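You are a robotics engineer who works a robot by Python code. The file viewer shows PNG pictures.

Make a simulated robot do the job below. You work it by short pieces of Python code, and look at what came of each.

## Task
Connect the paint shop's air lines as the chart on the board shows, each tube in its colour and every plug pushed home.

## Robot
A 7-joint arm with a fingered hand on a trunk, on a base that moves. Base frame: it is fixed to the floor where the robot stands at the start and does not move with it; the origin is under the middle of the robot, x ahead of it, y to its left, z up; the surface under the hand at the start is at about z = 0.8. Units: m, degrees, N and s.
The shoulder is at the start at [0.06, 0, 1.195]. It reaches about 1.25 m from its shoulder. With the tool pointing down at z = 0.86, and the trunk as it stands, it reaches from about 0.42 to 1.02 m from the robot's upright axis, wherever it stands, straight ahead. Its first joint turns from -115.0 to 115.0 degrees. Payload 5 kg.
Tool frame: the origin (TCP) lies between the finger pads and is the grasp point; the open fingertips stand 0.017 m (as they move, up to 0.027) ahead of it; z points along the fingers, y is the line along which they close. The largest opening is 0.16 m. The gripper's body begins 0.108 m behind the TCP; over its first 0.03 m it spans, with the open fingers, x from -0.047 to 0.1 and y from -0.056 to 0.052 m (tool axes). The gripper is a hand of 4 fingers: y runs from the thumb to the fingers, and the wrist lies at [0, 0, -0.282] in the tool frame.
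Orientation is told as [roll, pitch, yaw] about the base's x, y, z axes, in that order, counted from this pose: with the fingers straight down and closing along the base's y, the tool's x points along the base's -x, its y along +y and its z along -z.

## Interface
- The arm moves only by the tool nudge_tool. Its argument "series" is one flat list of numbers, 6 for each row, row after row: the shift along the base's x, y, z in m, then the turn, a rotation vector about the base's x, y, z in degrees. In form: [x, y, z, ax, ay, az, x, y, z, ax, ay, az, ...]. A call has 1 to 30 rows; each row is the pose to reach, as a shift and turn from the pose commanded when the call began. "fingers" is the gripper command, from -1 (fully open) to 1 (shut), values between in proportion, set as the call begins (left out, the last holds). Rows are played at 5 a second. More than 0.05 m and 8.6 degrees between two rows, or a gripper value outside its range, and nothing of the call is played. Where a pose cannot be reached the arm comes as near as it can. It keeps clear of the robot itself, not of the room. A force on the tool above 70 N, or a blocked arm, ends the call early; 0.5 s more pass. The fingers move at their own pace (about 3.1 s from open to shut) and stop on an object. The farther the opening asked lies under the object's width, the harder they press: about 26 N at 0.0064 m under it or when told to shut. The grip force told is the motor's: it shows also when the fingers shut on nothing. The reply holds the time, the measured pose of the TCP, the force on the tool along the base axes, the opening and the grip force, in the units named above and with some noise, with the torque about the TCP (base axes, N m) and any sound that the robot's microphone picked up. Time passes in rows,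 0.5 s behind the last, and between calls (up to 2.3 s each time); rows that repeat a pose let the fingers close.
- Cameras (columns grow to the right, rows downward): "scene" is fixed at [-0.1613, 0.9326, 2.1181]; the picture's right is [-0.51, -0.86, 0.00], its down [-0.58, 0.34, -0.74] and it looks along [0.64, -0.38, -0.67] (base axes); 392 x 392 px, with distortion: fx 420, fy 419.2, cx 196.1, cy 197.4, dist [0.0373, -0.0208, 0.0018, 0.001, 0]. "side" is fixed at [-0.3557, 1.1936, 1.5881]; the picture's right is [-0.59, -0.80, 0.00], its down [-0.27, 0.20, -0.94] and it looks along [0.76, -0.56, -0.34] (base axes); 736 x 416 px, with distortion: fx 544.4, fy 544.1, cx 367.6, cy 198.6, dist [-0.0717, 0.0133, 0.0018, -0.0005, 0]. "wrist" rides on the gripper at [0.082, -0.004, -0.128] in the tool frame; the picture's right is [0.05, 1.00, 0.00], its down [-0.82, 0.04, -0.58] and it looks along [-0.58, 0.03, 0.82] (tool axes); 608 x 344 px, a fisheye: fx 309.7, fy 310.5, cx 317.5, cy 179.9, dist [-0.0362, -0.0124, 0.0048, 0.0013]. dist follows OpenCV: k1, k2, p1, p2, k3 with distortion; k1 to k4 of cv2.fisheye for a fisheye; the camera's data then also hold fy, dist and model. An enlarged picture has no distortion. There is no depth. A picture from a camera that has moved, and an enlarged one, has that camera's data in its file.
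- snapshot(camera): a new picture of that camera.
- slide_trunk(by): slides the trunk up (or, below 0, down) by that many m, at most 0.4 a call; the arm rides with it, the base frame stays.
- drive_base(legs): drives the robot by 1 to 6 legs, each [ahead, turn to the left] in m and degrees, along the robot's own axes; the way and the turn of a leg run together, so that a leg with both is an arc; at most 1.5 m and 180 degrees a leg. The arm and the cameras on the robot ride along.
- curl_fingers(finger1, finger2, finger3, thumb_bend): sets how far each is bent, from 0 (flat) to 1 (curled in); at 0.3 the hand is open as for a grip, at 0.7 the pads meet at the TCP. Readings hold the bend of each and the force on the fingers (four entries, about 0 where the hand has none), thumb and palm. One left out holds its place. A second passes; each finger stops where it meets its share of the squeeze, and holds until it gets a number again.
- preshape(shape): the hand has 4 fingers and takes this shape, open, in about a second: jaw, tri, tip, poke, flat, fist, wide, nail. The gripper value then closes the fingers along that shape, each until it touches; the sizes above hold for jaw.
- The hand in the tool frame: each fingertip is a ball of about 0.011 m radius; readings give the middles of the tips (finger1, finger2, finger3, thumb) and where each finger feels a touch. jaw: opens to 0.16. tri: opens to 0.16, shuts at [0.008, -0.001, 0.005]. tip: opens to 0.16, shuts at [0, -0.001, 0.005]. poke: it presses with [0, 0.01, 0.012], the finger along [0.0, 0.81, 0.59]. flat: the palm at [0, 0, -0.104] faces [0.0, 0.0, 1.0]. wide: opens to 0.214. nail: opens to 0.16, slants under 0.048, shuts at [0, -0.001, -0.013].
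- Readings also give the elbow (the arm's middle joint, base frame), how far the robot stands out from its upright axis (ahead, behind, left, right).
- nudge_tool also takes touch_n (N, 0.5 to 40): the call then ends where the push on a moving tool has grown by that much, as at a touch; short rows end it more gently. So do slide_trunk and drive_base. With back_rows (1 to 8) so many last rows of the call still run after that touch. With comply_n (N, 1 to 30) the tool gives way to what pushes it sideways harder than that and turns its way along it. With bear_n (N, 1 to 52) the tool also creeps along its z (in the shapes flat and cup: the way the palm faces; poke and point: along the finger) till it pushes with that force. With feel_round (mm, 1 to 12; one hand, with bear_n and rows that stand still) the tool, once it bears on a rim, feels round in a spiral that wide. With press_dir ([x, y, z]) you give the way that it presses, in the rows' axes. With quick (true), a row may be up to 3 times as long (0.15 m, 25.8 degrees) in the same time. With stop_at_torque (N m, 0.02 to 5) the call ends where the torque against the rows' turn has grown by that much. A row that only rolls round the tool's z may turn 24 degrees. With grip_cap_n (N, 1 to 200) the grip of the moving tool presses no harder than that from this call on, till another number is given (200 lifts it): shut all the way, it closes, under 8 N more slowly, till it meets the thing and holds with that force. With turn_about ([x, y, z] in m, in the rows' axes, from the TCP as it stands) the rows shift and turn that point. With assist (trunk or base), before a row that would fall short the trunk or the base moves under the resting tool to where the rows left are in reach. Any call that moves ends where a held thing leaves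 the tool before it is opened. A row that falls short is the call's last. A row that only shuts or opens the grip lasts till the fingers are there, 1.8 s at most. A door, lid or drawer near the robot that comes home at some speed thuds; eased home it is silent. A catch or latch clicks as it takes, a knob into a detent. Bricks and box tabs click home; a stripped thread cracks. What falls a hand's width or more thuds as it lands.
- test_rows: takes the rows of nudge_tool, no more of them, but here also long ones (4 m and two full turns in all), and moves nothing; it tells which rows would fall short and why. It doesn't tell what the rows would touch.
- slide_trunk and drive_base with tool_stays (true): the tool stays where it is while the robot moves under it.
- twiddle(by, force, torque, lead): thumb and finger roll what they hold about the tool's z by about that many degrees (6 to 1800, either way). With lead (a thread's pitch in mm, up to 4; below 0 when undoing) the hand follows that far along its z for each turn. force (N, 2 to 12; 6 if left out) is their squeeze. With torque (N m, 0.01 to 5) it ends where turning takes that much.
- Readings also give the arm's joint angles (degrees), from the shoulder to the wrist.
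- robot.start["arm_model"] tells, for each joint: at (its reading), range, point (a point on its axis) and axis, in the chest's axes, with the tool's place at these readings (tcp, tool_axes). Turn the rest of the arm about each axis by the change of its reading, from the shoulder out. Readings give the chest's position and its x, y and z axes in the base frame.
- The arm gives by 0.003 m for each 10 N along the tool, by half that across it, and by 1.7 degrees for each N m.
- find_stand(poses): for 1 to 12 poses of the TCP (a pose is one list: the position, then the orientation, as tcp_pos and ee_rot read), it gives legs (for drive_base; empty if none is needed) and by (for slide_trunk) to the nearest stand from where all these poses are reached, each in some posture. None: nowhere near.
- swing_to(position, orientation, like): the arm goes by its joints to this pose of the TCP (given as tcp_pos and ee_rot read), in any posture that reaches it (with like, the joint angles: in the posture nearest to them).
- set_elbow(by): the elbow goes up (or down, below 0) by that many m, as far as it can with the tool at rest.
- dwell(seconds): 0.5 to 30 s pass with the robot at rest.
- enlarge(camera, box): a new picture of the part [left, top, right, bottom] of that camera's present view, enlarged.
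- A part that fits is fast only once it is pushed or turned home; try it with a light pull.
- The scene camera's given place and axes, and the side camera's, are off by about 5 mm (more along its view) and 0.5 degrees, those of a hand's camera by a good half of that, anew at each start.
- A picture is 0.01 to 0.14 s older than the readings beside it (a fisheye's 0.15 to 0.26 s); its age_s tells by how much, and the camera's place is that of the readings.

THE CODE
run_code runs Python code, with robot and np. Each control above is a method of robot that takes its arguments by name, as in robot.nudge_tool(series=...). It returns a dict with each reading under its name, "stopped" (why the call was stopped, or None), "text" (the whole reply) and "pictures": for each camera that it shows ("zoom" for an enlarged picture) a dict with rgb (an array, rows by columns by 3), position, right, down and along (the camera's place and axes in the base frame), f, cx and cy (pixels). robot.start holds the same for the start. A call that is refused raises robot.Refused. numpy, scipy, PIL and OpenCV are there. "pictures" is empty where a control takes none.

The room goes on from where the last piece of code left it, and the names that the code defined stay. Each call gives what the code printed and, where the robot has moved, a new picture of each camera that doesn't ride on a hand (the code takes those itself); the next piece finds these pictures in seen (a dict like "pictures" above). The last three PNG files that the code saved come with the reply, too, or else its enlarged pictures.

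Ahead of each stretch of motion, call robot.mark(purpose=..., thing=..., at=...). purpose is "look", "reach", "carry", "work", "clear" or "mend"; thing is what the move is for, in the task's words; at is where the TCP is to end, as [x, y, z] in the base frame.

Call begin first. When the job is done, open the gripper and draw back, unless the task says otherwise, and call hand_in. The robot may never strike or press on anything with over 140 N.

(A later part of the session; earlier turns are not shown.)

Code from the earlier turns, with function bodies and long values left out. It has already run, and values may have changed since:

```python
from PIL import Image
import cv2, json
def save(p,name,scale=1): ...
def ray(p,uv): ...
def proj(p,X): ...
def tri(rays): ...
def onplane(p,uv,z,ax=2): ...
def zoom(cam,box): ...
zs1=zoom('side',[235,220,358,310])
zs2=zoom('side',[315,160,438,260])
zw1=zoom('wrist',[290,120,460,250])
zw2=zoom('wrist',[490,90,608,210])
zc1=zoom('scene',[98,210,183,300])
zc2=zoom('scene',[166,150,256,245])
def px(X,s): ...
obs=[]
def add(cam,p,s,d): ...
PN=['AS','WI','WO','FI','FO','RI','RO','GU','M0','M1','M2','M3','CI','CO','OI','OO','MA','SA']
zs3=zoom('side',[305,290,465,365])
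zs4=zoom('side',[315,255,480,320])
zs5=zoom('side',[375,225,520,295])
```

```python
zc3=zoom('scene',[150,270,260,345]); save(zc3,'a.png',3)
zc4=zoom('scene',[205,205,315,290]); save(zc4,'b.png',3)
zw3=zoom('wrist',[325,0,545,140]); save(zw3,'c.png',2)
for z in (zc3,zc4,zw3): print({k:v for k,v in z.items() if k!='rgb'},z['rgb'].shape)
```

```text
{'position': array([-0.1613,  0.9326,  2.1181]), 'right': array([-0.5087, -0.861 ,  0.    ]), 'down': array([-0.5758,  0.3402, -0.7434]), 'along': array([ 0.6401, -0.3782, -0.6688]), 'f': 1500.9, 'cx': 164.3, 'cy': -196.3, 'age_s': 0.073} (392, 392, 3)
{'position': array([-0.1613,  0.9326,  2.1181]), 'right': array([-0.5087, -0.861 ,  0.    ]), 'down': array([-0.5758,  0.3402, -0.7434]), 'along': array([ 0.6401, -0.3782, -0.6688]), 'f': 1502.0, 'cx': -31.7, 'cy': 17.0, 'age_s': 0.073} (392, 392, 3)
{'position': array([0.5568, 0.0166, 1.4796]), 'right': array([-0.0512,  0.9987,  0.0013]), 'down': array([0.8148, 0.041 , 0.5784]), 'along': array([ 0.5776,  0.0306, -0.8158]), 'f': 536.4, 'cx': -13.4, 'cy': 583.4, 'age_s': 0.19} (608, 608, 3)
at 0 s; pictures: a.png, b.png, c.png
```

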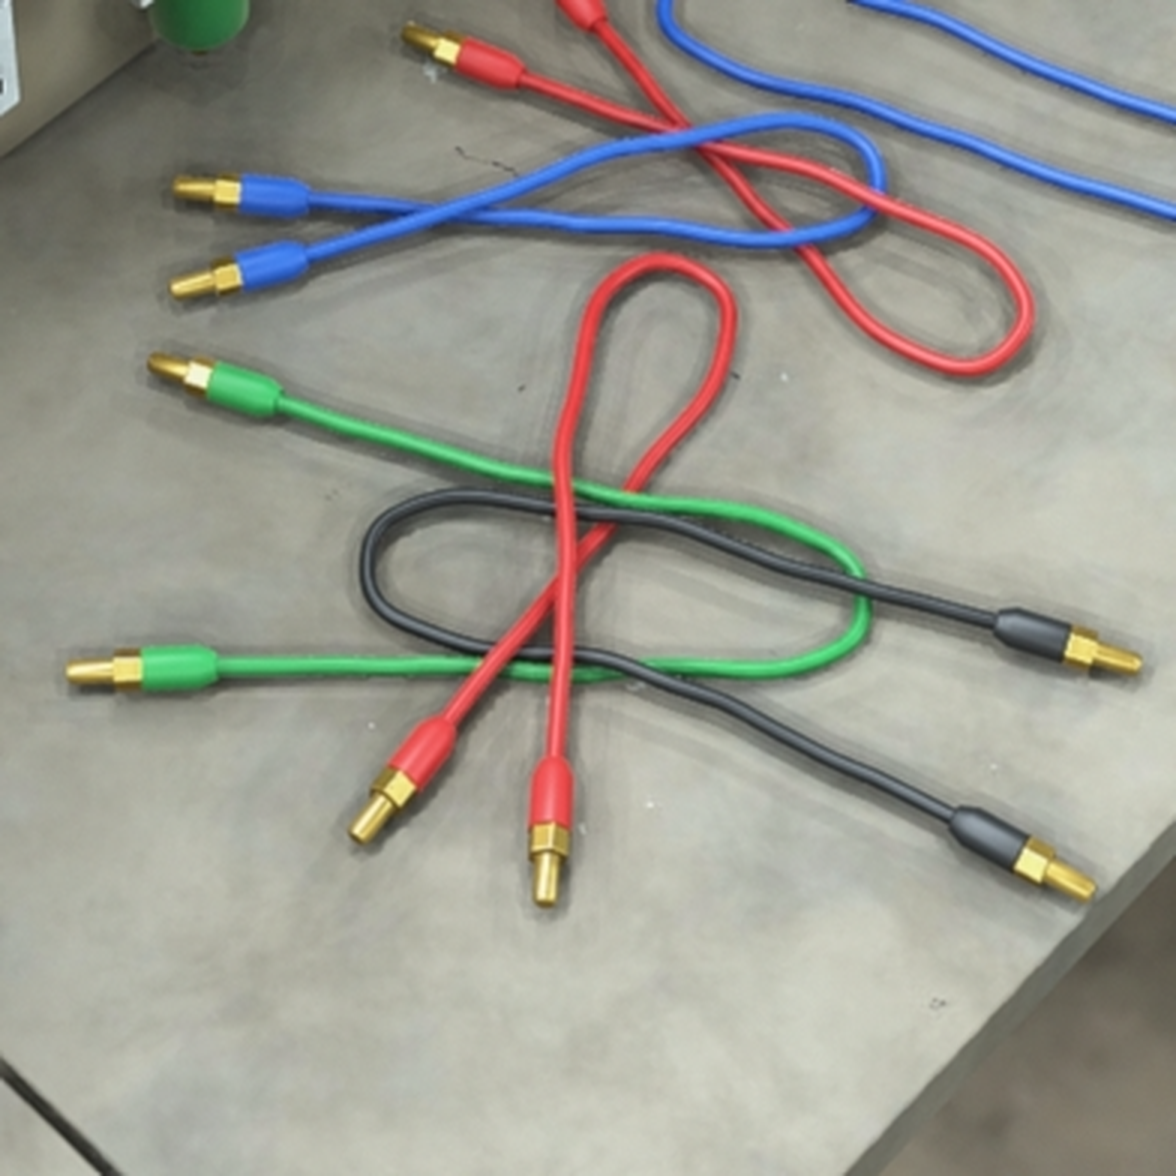

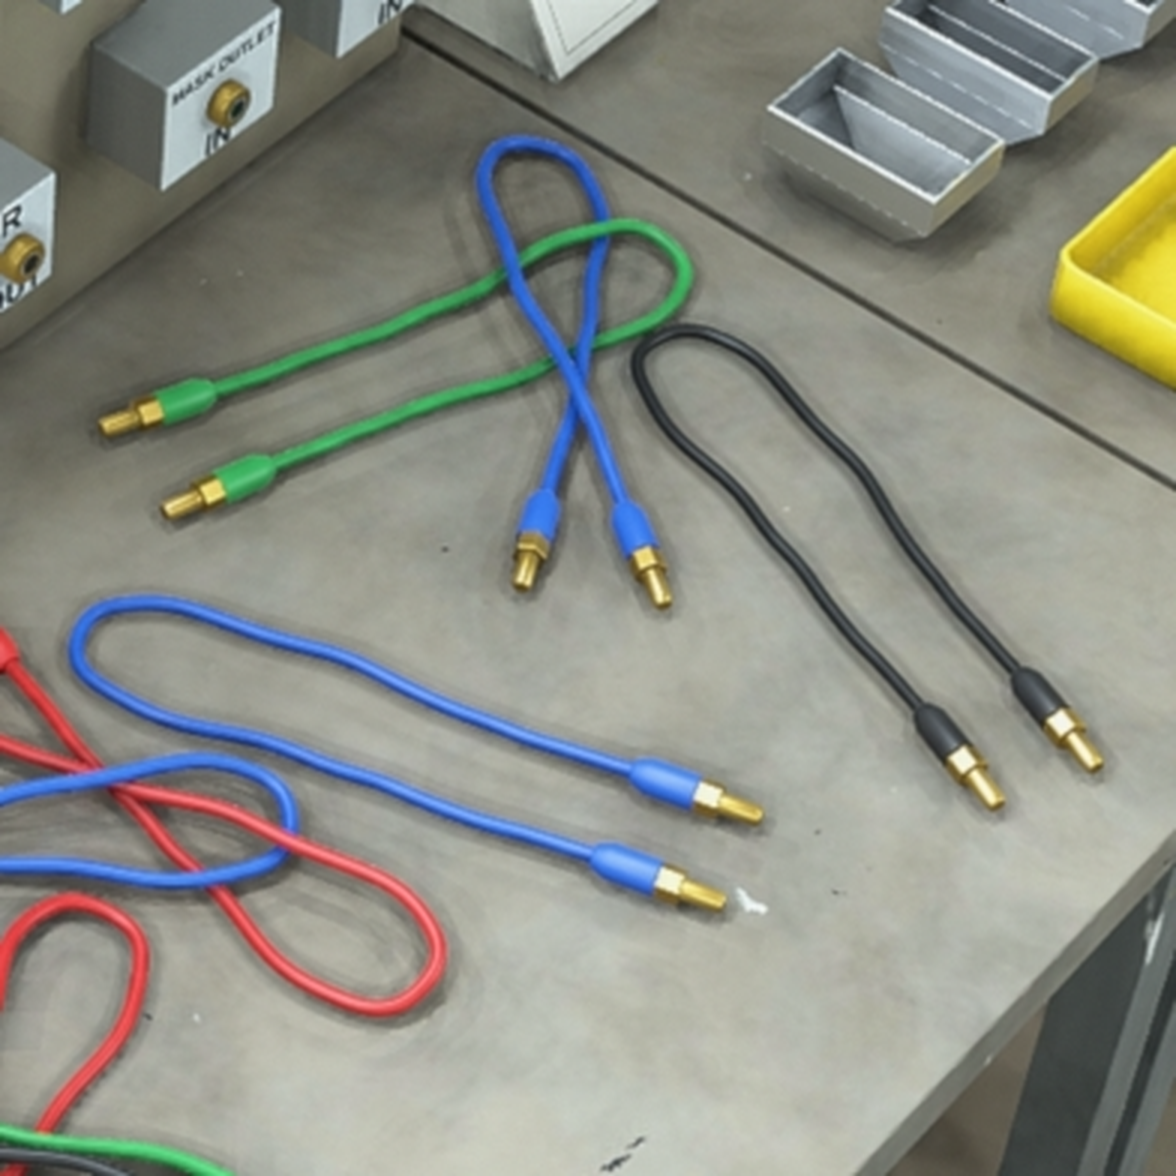

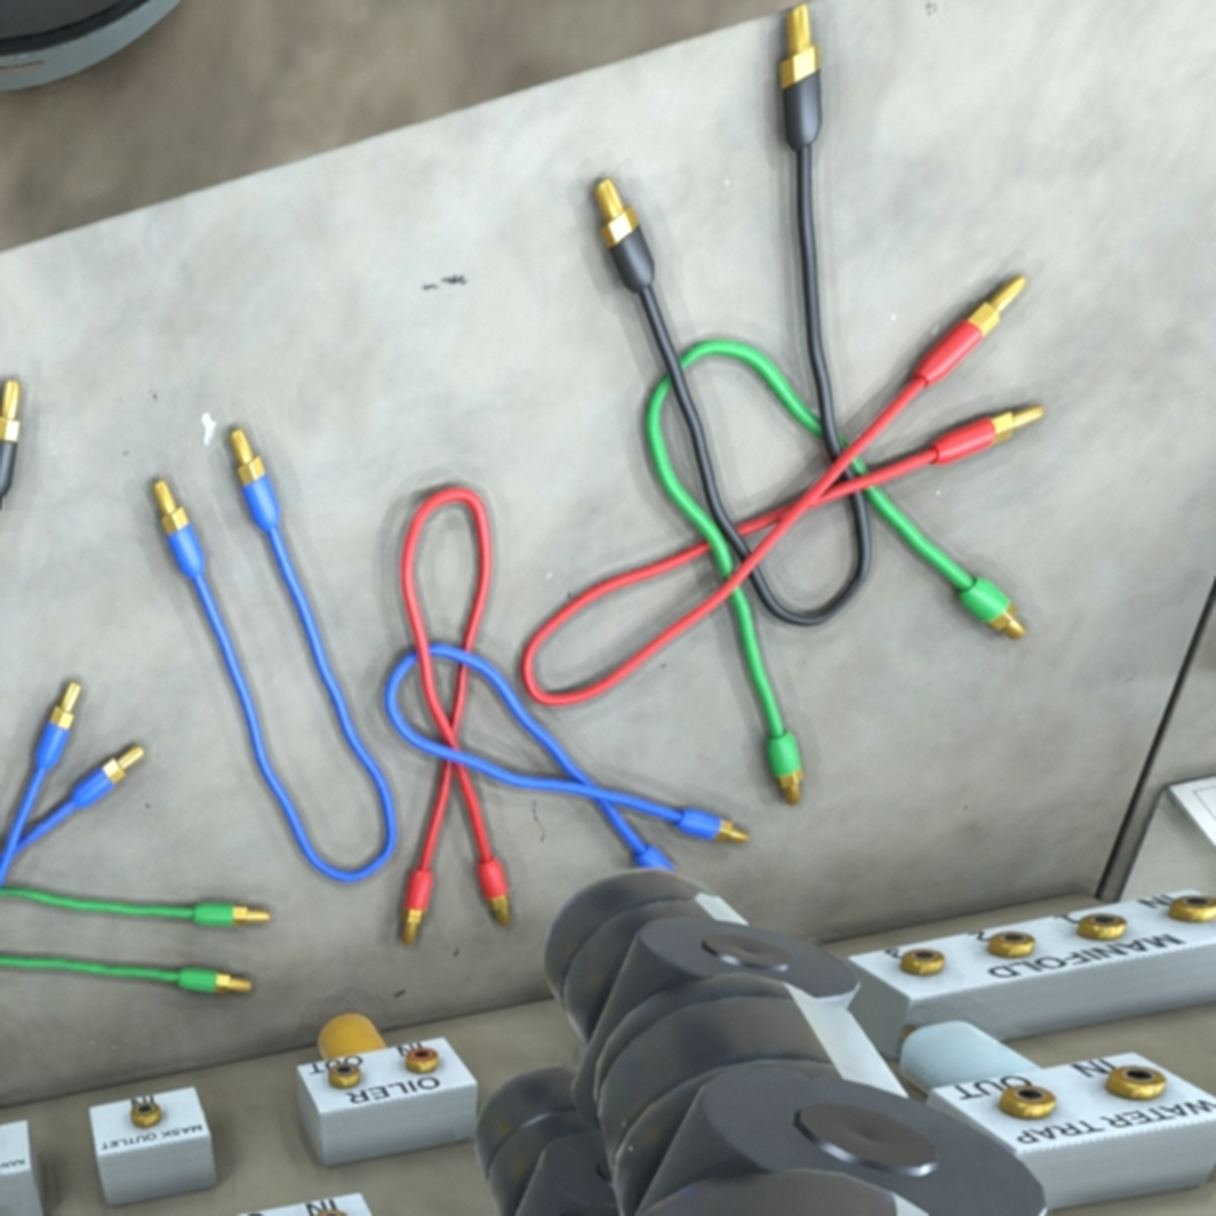

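```python
from scipy.spatial.transform import Rotation as Rot
from scipy.optimize import least_squares
R0=np.diag([-1.,1,-1])
def eeR(e): return Rot.from_euler('xyz',e,degrees=True).as_matrix()@R0
def Ree(R): return Rot.from_matrix(R@R0).as_euler('xyz',degrees=True)
add('scene',zc3,3,dict(T1=(785,377),T2=(652,803),T3=(371,724),T6=(938,1003)))
add('scene',zc4,3,dict(T4=(445,549),T5=(818,832)))
add('scene',zc2,3,dict(T7=(355,1144),T8=(820,842)))
add('side',zs3,2,dict(T1=(918,253),T2=(835,605),T3=(478,564),T6=(1224,746)))
add('side',zs5,2,dict(T4=(525,517),T5=(1054,717),T8=(217,314)))
add('side',zs1,2,dict(T7=(1265,489)))
add('wrist',zw3,2,dict(T1=(549,575),T2=(894,316),T3=(938,492),T4=(148,805),T5=(155,396),T6=(932,8)))
add('wrist',zw1,2,dict(T7=(985,242),T8=(408,334)))
CAL={'side':np.zeros(6),'scene':np.zeros(6),'wrist':np.zeros(6)}  # in camera axes: shift, rotvec
def fix(p,cam,c=None):
    if c is None: c=CAL[cam]
    A=np.stack([p['right'],p['down'],p['along']],1).astype(float)
    U,_,Vt=np.linalg.svd(A);A=U@Vt
    q=dict(p); q['position']=np.array(p['position'])+A@c[:3]
    B=A@Rot.from_rotvec(c[3:]).as_matrix()
    q['right'],q['down'],q['along']=B.T
    return q
LOW=['M0','M1','M2','M3','CI','CO','OI','OO','MA','SA']; UP=['AS','WI','WO','FI','FO','RI','RO','GU']
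PT={}
def BA(verbose=True):
    global NB,TB,DB,ZT,PSI
    names=sorted(set(o[2] for o in obs))
    for n in names:
        if n not in PT: PT[n]=tri([ray(fix(p,c),uv) for c,p,k,uv in obs if k==n])[0]
    x0=np.concatenate([CAL['side'],CAL['scene'],CAL['wrist'],[np.radians(16),0.911,0.911,1.046,0.80]]+[PT[n] for n in names])
    idx={n:i for i,n in enumerate(names)}
    groups={}
    for c,p,k,uv in obs: groups.setdefault(id(p),[c,p,[],[]]); groups[id(p)][2].append(idx[k]); groups[id(p)][3].append(uv)
    def res(x,split=False):
        C={'side':x[0:6],'scene':x[6:12],'wrist':x[12:18]}
        psi,d,zl,zu,zt=x[18:23]; P=x[23:].reshape(-1,3)
        r=[];det=[]
        for c,p,ii,uv in groups.values():
            e=np.atleast_2d(proj(fix(p,c,C[c]),P[ii]))-np.array(uv)
            r.append(e.ravel()/p.get('sig',0.6)); det.append((c,[names[i] for i in ii],e))
        if split: return det
        for c,s in (('side',1),('scene',1),('wrist',0.55)):
            r.append(C[c][:3]/(np.array([0.003,0.003,0.005])*s)); r.append(C[c][3:]/np.radians(0.35*s))
        n=np.array([np.cos(psi),np.sin(psi),0])
        for k in names:
            X=P[idx[k]]
            if k in PN: r.append([(X@n-d)/0.0002,(X[2]-(zl if k in LOW else zu))/0.0003])
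            elif k[0]=='T': r.append([(X[2]-zt)/0.0003])
        return np.concatenate(r)
    s=least_squares(res,x0,x_scale=0.001,loss='soft_l1',f_scale=2.0)
    x=s.x
    CAL['side'],CAL['scene'],CAL['wrist']=x[0:6],x[6:12],x[12:18]
    for n in names: PT[n]=x[23:].reshape(-1,3)[idx[n]]
    PSI=np.degrees(x[18]); NB=np.array([np.cos(x[18]),np.sin(x[18]),0]); TB=np.array([-NB[1],NB[0],0]); DB=x[19]; ZT=x[22]
    if verbose:
        print('psi',PSI,'d,zl,zu,zt',x[19:23])
        for c in CAL: print(c,CAL[c][:3]*1000,np.degrees(CAL[c][3:]))
        for c,nn,e in res(x,True): print(c,len(nn),'rms',np.sqrt((e**2).mean()).round(2),'max',nn[np.abs(e).max(1).argmax()],np.abs(e).max().round(2))
        cov=np.linalg.inv(s.jac.T@s.jac); print('sd',np.sqrt(np.diag(cov))[18:26])
BA()
for n in PN: print(n,PT[n],round(PT[n]@TB,4))
```

```text
psi 16.00568831576386 d,zl,zu,zt [0.9091 0.9149 1.0494 0.8   ]
side [-0.5315  0.8942  0.706 ] [0.027  0.1807 0.1549]
scene [ 2.1797 -0.5158 -0.9162] [ 0.2874  0.1124 -0.3026]
wrist [0.4005 0.2434 0.1542] [0.1939 0.1036 0.1717]
side 11 rms 0.23 max M3 0.58
side 12 rms 0.2 max WI 0.6
wrist 9 rms 0.3 max T8 0.84
wrist 7 rms 0.15 max WI 0.34
scene 9 rms 0.21 max CI 0.39
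scene 12 rms 1.94 max T8 9.44
scene 4 rms 0.27 max T3 0.38
scene 2 rms 2.69 max T5 5.29
side 4 rms 0.23 max T1 0.39
side 3 rms 0.78 max T5 1.8
wrist 6 rms 5.04 max T5 17.25
sd [0.0022 0.0025 0.0028 0.0025 0.003  0.0022 0.0021 0.0025]
AS [0.748  0.6894 1.0494] 0.4565
WI [0.7816 0.5723 1.0495] 0.3346
WO [0.7943 0.5281 1.0494] 0.2886
FI [0.8339 0.3901 1.0493] 0.1451
FO [0.8466 0.3458 1.0493] 0.099
RI [0.8834 0.2174 1.0493] -0.0346
RO [0.8961 0.1732 1.0493] -0.0806
GU [0.935  0.0376 1.0494] -0.2217
M0 [0.7439 0.7037 0.9149] 0.4713
M1 [0.7566 0.6594 0.9148] 0.4253
M2 [0.7694 0.615  0.915 ] 0.379
M3 [0.7821 0.571  0.9151] 0.3332
CI [0.8104 0.4721 0.9149] 0.2303
CO [0.823  0.428  0.9149] 0.1845
OI [0.8586 0.3041 0.9148] 0.0556
OO [0.8712 0.2601 0.9148] 0.0098
MA [0.9047 0.1432 0.9148] -0.1118
SA [0.9348 0.0383 0.9149] -0.221
at 0 s; pictures: none, as the robot has not moved
```

```python
obs=[o for o in obs if o[2] not in ('T5','T8')]
BA(False)
from PIL import ImageDraw
def W(a,b,z): return NB*(DB+a)+TB*b+np.array([0,0,z])
def AB(X): X=np.array(X); return np.array([X@NB-DB,X@TB,X[2]])
def ortho(pics,z=0.806,a=(-0.56,0.08),b=(-0.32,0.60),res=0.0007,name='a.png',marks=None):
    # picture: up = toward the board, left = +b
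    aa=np.arange(a[1],a[0],-res); bb=np.arange(b[1],b[0],-res)
    A,B=np.meshgrid(aa,bb,indexing='ij')
    P=(DB+A.ravel())[:,None]*NB+B.ravel()[:,None]*TB+np.array([0,0,z])
    out=np.zeros(A.shape+(3,),np.uint8)
    for cam,p in pics:
        uv=proj(fix(p,cam),P).reshape(A.shape+(2,)).astype(np.float32)
        h,w=p['rgb'].shape[:2]
        ok=(uv[...,0]>=1)&(uv[...,0]<w-2)&(uv[...,1]>=1)&(uv[...,1]<h-2)
        im=cv2.remap(p['rgb'],uv[...,0],uv[...,1],cv2.INTER_CUBIC); out[ok]=im[ok]
    im=Image.fromarray(out); d=ImageDraw.Draw(im)
    f=lambda A_,B_:((b[1]-B_)/res,(a[1]-A_)/res)
    for v in np.arange(-1,1,0.1):
        if a[0]<v<a[1]: d.line([f(v,b[0]),f(v,b[1])],fill=(200,200,200)); d.text((2,f(v,0)[1]),'%.1f'%v,fill=(255,255,0))
        if b[0]<v<b[1]: d.line([f(a[0],v),f(a[1],v)],fill=(200,200,200)); d.text((f(0,v)[0]+2,2),'%.1f'%v,fill=(255,255,0))
    for n in PN:
        q=AB(PT[n]); x,y=f(0.0 if n in LOW else 0.03,q[1]); d.ellipse([x-4,y-4,x+4,y+4],outline=(255,255,0)); d.text((x+5,y-12),n,fill=(255,255,0))
    for k,(X,Y) in (marks or {}).items():
        x,y=f(*AB(X)[:2]); x2,y2=f(*AB(Y)[:2]); d.line([x,y,x2,y2],fill=(255,0,255)); d.text((x+6,y+6),k,fill=(255,255,255))
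    im.save(name); return im
plo={} # plug: list of (cam,pic,tip,rear)
def addp(cam,p,s,d):
    for k,v in d.items(): plo.setdefault(k,[]).append((cam,p,px(v[:2],s),px(v[2:],s)))
addp('scene',zc3,3,dict(K1a=(1139,663,998,622),K1b=(1091,892,954,818),G1a=(151,362,279,401),G1b=(70,672,217,666),R1a=(358,834,449,721),R1b=(546,900,555,762),B1a=(174,290,305,253),B1b=(176,185,308,199),R2a=(405,33,523,77)))
addp('scene',zc4,3,dict(G2a=(104,426,214,389),G2b=(166,511,274,463),B3a=(523,584,546,494),B3b=(662,601,622,505),K2a=(997,802,922,709),K2b=(1096,764,1019,673),B2a=(722,901,594,854),B2b=(758,815,633,770)))
addp('side',zs3,2,dict(K1a=(1394,442,1219,410),K1b=(1387,629,1207,573),G1a=(158,278,320,295),G1b=(99,532,281,515),R1a=(481,645,577,536),R1b=(724,683,709,556),B1a=(177,219,334,179),B1b=(168,138,327,139)))
addp('side',zs4,2,dict(R2a=(314,378,455,403),R2b=(437,300,533,357)))
addp('side',zs5,2,dict(G2a=(75,436,209,395),G2b=(169,496,298,450),B3a=(629,530,643,453),B3b=(810,536,735,456),K2a=(1272,670,1149,597),K2b=(1383,633,1260,562),B2a=(952,770,779,739),B2b=(978,697,810,669)))
addp('wrist',zw3,2,dict(K1a=(603,180,644,289),K1b=(798,7,803,146),G1a=(793,798,780,737),G1b=(1020,632,968,584),R1a=(1042,411,936,455),R1b=(1022,279,921,379),B1a=(744,837,680,818),R2a=(503,920,487,861),R2b=(409,939,424,870),B2a=(236,428,272,529),B2b=(160,482,197,576),G2a=(248,986,181,977),G2b=(267,916,195,912),B3a=(140,749,77,801),B3b=(74,684,45,767)))
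PL={}
for k,v in sorted(plo.items()):
    T,e1=tri([ray(fix(p,c),t) for c,p,t,r_ in v]); Rr,e2=tri([ray(fix(p,c),r_) for c,p,t,r_ in v])
    T2=np.mean([onplane(fix(p,c),t,0.808) for c,p,t,r_ in v],0); R2=np.mean([onplane(fix(p,c),r_,0.808) for c,p,t,r_ in v],0)
    PL[k]=(T2,R2); d=T2-R2
    print(k,len(v),'tip',T,'rear',Rr,'L %.4f'%np.linalg.norm(d),'yaw %.1f'%np.degrees(np.arctan2(d[1],d[0])),'ab',AB(R2)[:2])
sc_all=zoom('scene',[140,185,320,365])
ortho([('scene',robot.start['pictures']['scene']),('scene',sc_all),('scene',zc3),('scene',zc4)],marks=PL)
```

```text
B1a 3 tip [0.7536 0.5172 0.8053] rear [0.7426 0.4691 0.8078] L 0.0490 yaw 79.2 ab [-0.0673  0.2443]
B1b 2 tip [0.7953 0.4945 0.8056] rear [0.7653 0.4558 0.8058] L 0.0488 yaw 52.6 ab [-0.0509  0.2269]
B2a 3 tip [0.5588 0.1548 0.8057] rear [0.6008 0.182  0.8054] L 0.0498 yaw -146.8 ab [-0.2843  0.0095]
B2b 3 tip [0.5837 0.1187 0.8057] rear [0.6252 0.1453 0.805 ] L 0.0491 yaw -146.6 ab [-0.2713 -0.0321]
B3a 3 tip [0.7194 0.127  0.8053] rear [0.7512 0.092  0.808 ] L 0.0499 yaw 132.8 ab [-0.1638 -0.1206]
B3b 3 tip [0.6857 0.0839 0.8038] rear [0.7317 0.0703 0.8083] L 0.0519 yaw 161.5 ab [-0.1884 -0.1362]
G1a 3 tip [0.7298 0.5382 0.8042] rear [0.6918 0.5081 0.8073] L 0.0467 yaw 39.7 ab [-0.1056  0.2961]
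G1b 3 tip [0.6307 0.6195 0.8058] rear [0.6086 0.5759 0.8054] L 0.0489 yaw 62.9 ab [-0.1676  0.3844]
G2a 3 tip [0.8715 0.2231 0.8051] rear [0.8648 0.1748 0.8081] L 0.0498 yaw 85.5 ab [-0.0317 -0.0725]
G2b 3 tip [0.8207 0.2259 0.8052] rear [0.8185 0.1765 0.8079] L 0.0504 yaw 90.0 ab [-0.0758 -0.0578]
K1a 3 tip [0.4553 0.3081 0.8044] rear [0.4918 0.3411 0.8078] L 0.0495 yaw -140.3 ab [-0.3437  0.1909]
K1b 3 tip [0.3954 0.3716 0.8042] rear [0.4388 0.3949 0.8062] L 0.0496 yaw -153.0 ab [-0.38    0.2578]
K2a 2 tip [0.5448 0.0374 0.8049] rear [0.593  0.0345 0.8068] L 0.0501 yaw 174.2 ab [-0.3323 -0.1304]
K2b 2 tip [ 0.5404 -0.0068  0.8045] rear [ 0.5882 -0.0092  0.8068] L 0.0499 yaw 174.3 ab [-0.3491 -0.1709]
R1a 3 tip [0.5298 0.5663 0.8063] rear [0.5503 0.5205 0.8088] L 0.0510 yaw 115.5 ab [-0.2372  0.3468]
R1b 3 tip [0.4797 0.5251 0.8054] rear [0.5207 0.4972 0.8077] L 0.0511 yaw 146.0 ab [-0.2724  0.3324]
R2a 3 tip [0.8175 0.3849 0.8039] rear [0.776  0.3585 0.8057] L 0.0481 yaw 33.1 ab [-0.0675  0.1299]
R2b 2 tip [0.8316 0.3238 0.808 ] rear [0.7841 0.3199 0.8064] L 0.0494 yaw 3.3 ab [-0.07    0.0902]
at 0 s; pictures: a.png
```

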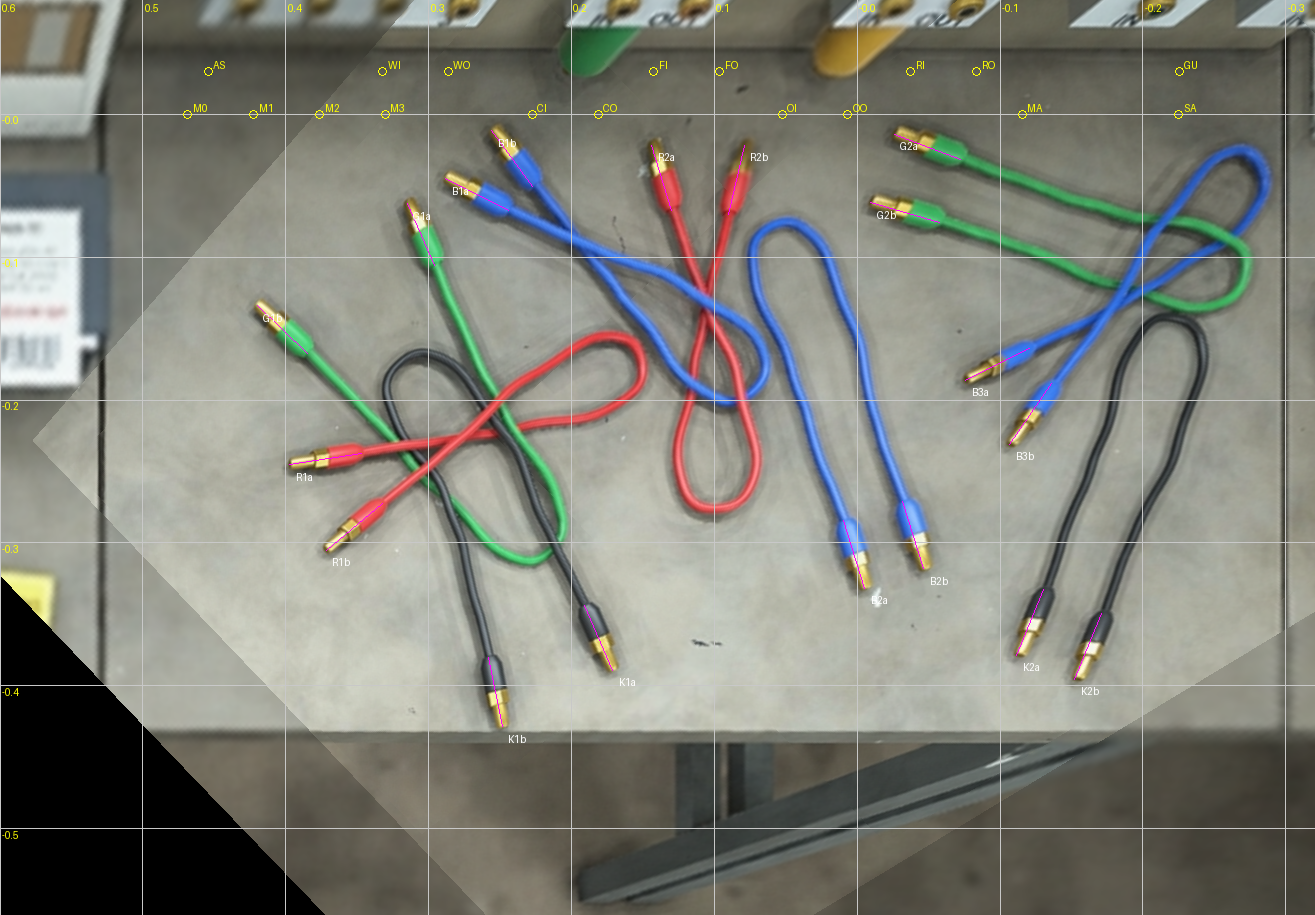

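```python
g=PL['B1a'][0]*0.3+PL['B1a'][1]*0.7
robot.mark(purpose='reach',thing='plug of a blue tube',at=[float(v) for v in g])
r=robot.preshape(shape='nail'); print(r['text']); LAST=r
h1=zoom('side',[440,0,560,115]); save(h1,'a.png',2)
h2=zoom('scene',[265,50,365,165]); save(h2,'b.png',2)
w1=robot.snapshot(camera='wrist')['pictures']['wrist']; save(w1,'c.png',2)
```

```text
clock: 0.9
tcp_pos: [0.638, 0.0193, 1.3541]
ee_rot: [0.1, 0.0, 0.0]
force: [-0.4, -0.6, 0.7]
moment: [0.0, -0.02, 0.02]
opening: 0.1601
finger_force: 0.0
shape: nail
bend: [0.02, 0.3, 0.02, 0.25]
finger forces: [0.1, 0.0, 0.0, 0.1, 0.0, 0.0]
fingertips: [[0.03, 0.1245, -0.0136], [-0.0002, 0.0899, 0.007], [-0.0293, 0.1236, -0.0142], [0.0001, -0.0922, 0.004]]
joint angles: [5.2, 8.7, 8.2, 92.4, -1.2, 78.9, -87.0]
elbow: [0.1775, -0.0054, 1.6829]
trunk travel left (down, up): [-0.55, 0.44]
robot x, y, heading: [-0.0031, 0.0023, 0.1]
stands out: [0.689, 0.31, 0.35, 0.35]
chest position: [0.0001, 0.0003, 1.1956]
chest axes: [[1.0, 0.0, -0.0001], [0.0, 1.0, -0.0001], [0.0001, 0.0001, 1.0]]
at 1 s; pictures: scene, side, a.png, b.png, c.png
```

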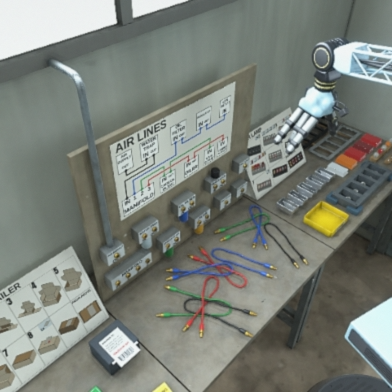

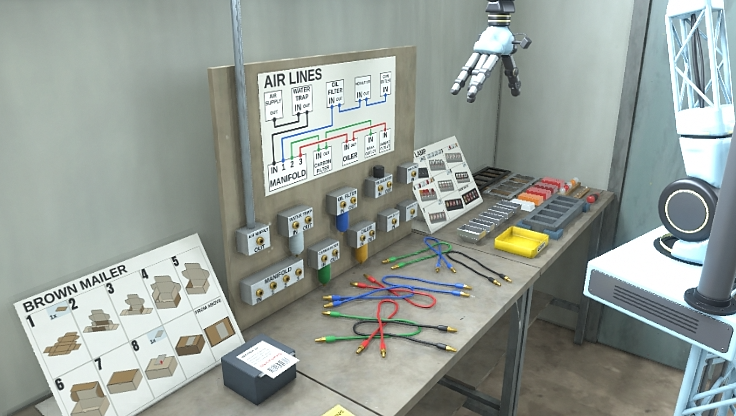

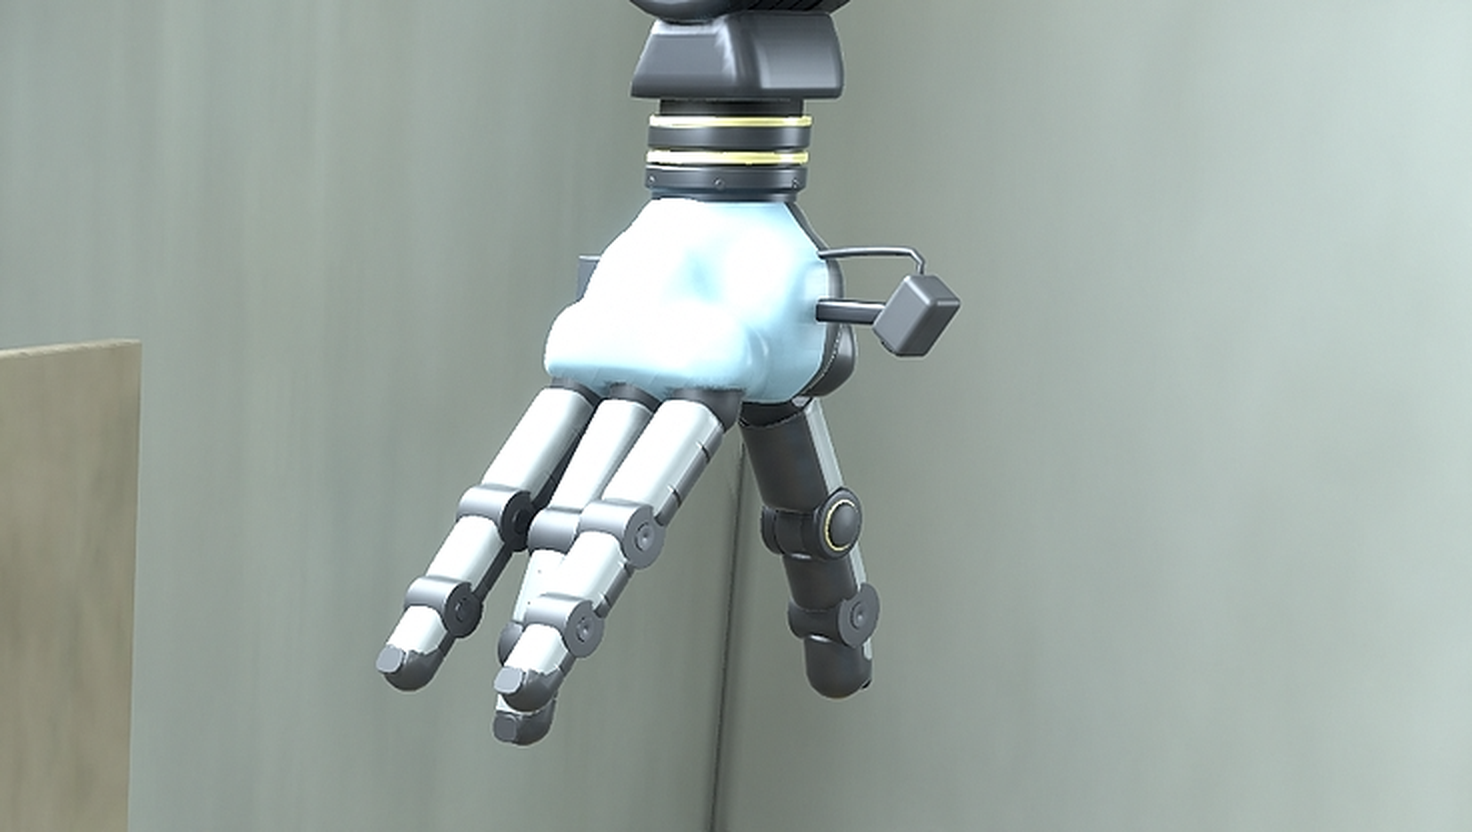

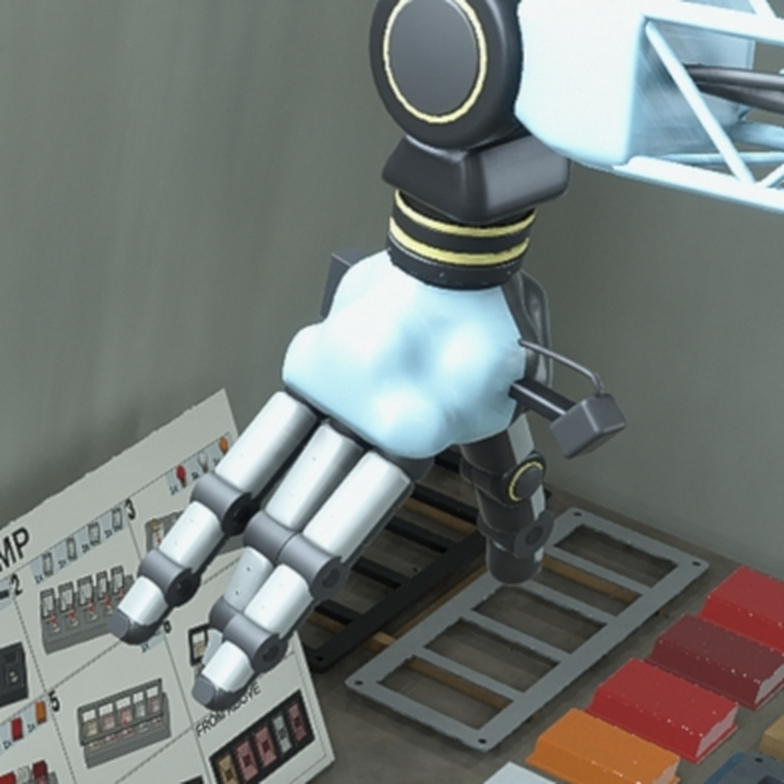

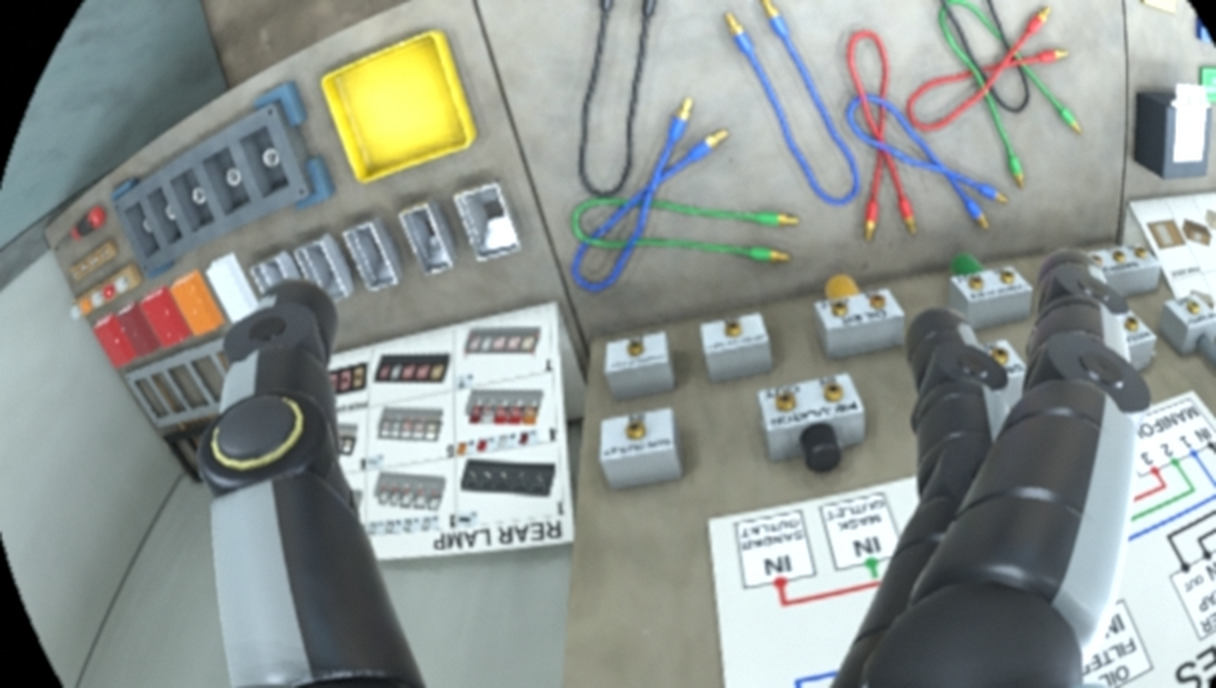

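```python
def T2(l): 
    X,e=tri([ray(fix(p,c),px(uv,s)) for c,p,s,uv in l]); return AB(X),np.round(e,4)
for n,a_,b_ in [('man TLF',(316,608),(210,930)),('man BLF',(332,788),(233,1053)),('man TLB',(215,570),(116,852)),('man TRF',(797,364),(725,552)),
  ('AS TLF',(283,135),(146,592)),('AS TRF',(484,54),(362,443)),('AS BLF',(300,327),(174,730)),('car TLF',(932,293),(879,437)),('car TRF',(1128,195),(1101,274)),('car BLF',(939,456),(886,563)),('WT drain',(743,337),(676,514)),('car drain',(994,606),(958,620)),('pipe',(321,66),(193,465))]:
    print(n,*T2([('side',zs1,2,a_),('scene',zc1,3,b_)]))
for n,a_,b_ in [('knob top',(754,58),(640,243)),('reg TLF',(724,180),(587,412)),('reg TRF',(867,120),(776,288)),('mask TLF',(826,470),(706,630)),('mask TRF',(925,419),(836,537)),('oiler TRF',(724,521),(576,727)),('board corner',(1026,607),(972,590))]:
    print(n,*T2([('side',zs2,2,a_),('scene',zc2,3,b_)]))
d=np.linalg.norm(PT['WI']-zs1['position']); print('bowl dia',65/zs1['f']*d,'port dia',33/zs1['f']*d,'hole',12/zs1['f']*d)
zp=zoom('side',[425,315,465,358]); save(zp,'a.png',2); print(zp['f'])
zq=zoom('side',[250,275,300,300]); save(zq,'b.png',2); print(zq['f'])
```

```text
man TLF [0.0095 0.4894 0.9398] [0.0003 0.0003]
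man BLF [0.0097 0.4894 0.8855] [0.0002 0.0002]
man TLB [0.0488 0.4903 0.9385] [0.0003 0.0003]
man TRF [0.0089 0.308  0.9399] [0. 0.]
AS TLF [0.0085 0.4884 1.0755] [0.0001 0.0001]
AS TRF [0.0089 0.4198 1.0748] [0.0002 0.0002]
AS BLF [0.009  0.4879 1.0213] [0.0001 0.0001]
car TLF [0.0098 0.2484 0.9398] [0.0003 0.0003]
car TRF [0.0095 0.1583 0.9395] [0. 0.]
car BLF [0.0091 0.2491 0.8858] [0. 0.]
WT drain [0.0269 0.3108 0.9443] [0.0006 0.0006]
car drain [0.0266 0.2071 0.81  ] [0.0002 0.0002]
pipe [0.0318 0.4554 1.0775] [0. 0.]
knob top [ 0.03   -0.0618  1.1062] [0.0001 0.0001]
reg TLF [ 0.0112 -0.0177  1.0736] [0.0001 0.0001]
reg TRF [ 0.0082 -0.1052  1.0753] [0.0002 0.0002]
mask TLF [ 0.01   -0.0832  0.9391] [0.0002 0.0002]
mask TRF [ 0.0088 -0.1498  0.94  ] [0.0001 0.0001]
oiler TRF [ 0.0091 -0.016   0.9401] [0. 0.]
board corner [ 0.0493 -0.2932  0.7984] [0.0002 0.0002]
bowl dia 0.03656549019760137 port dia 0.018564018100320694 hole 0.006750552036480253
5178.5
7951.0
at 1 s; pictures: a.png, b.png
```

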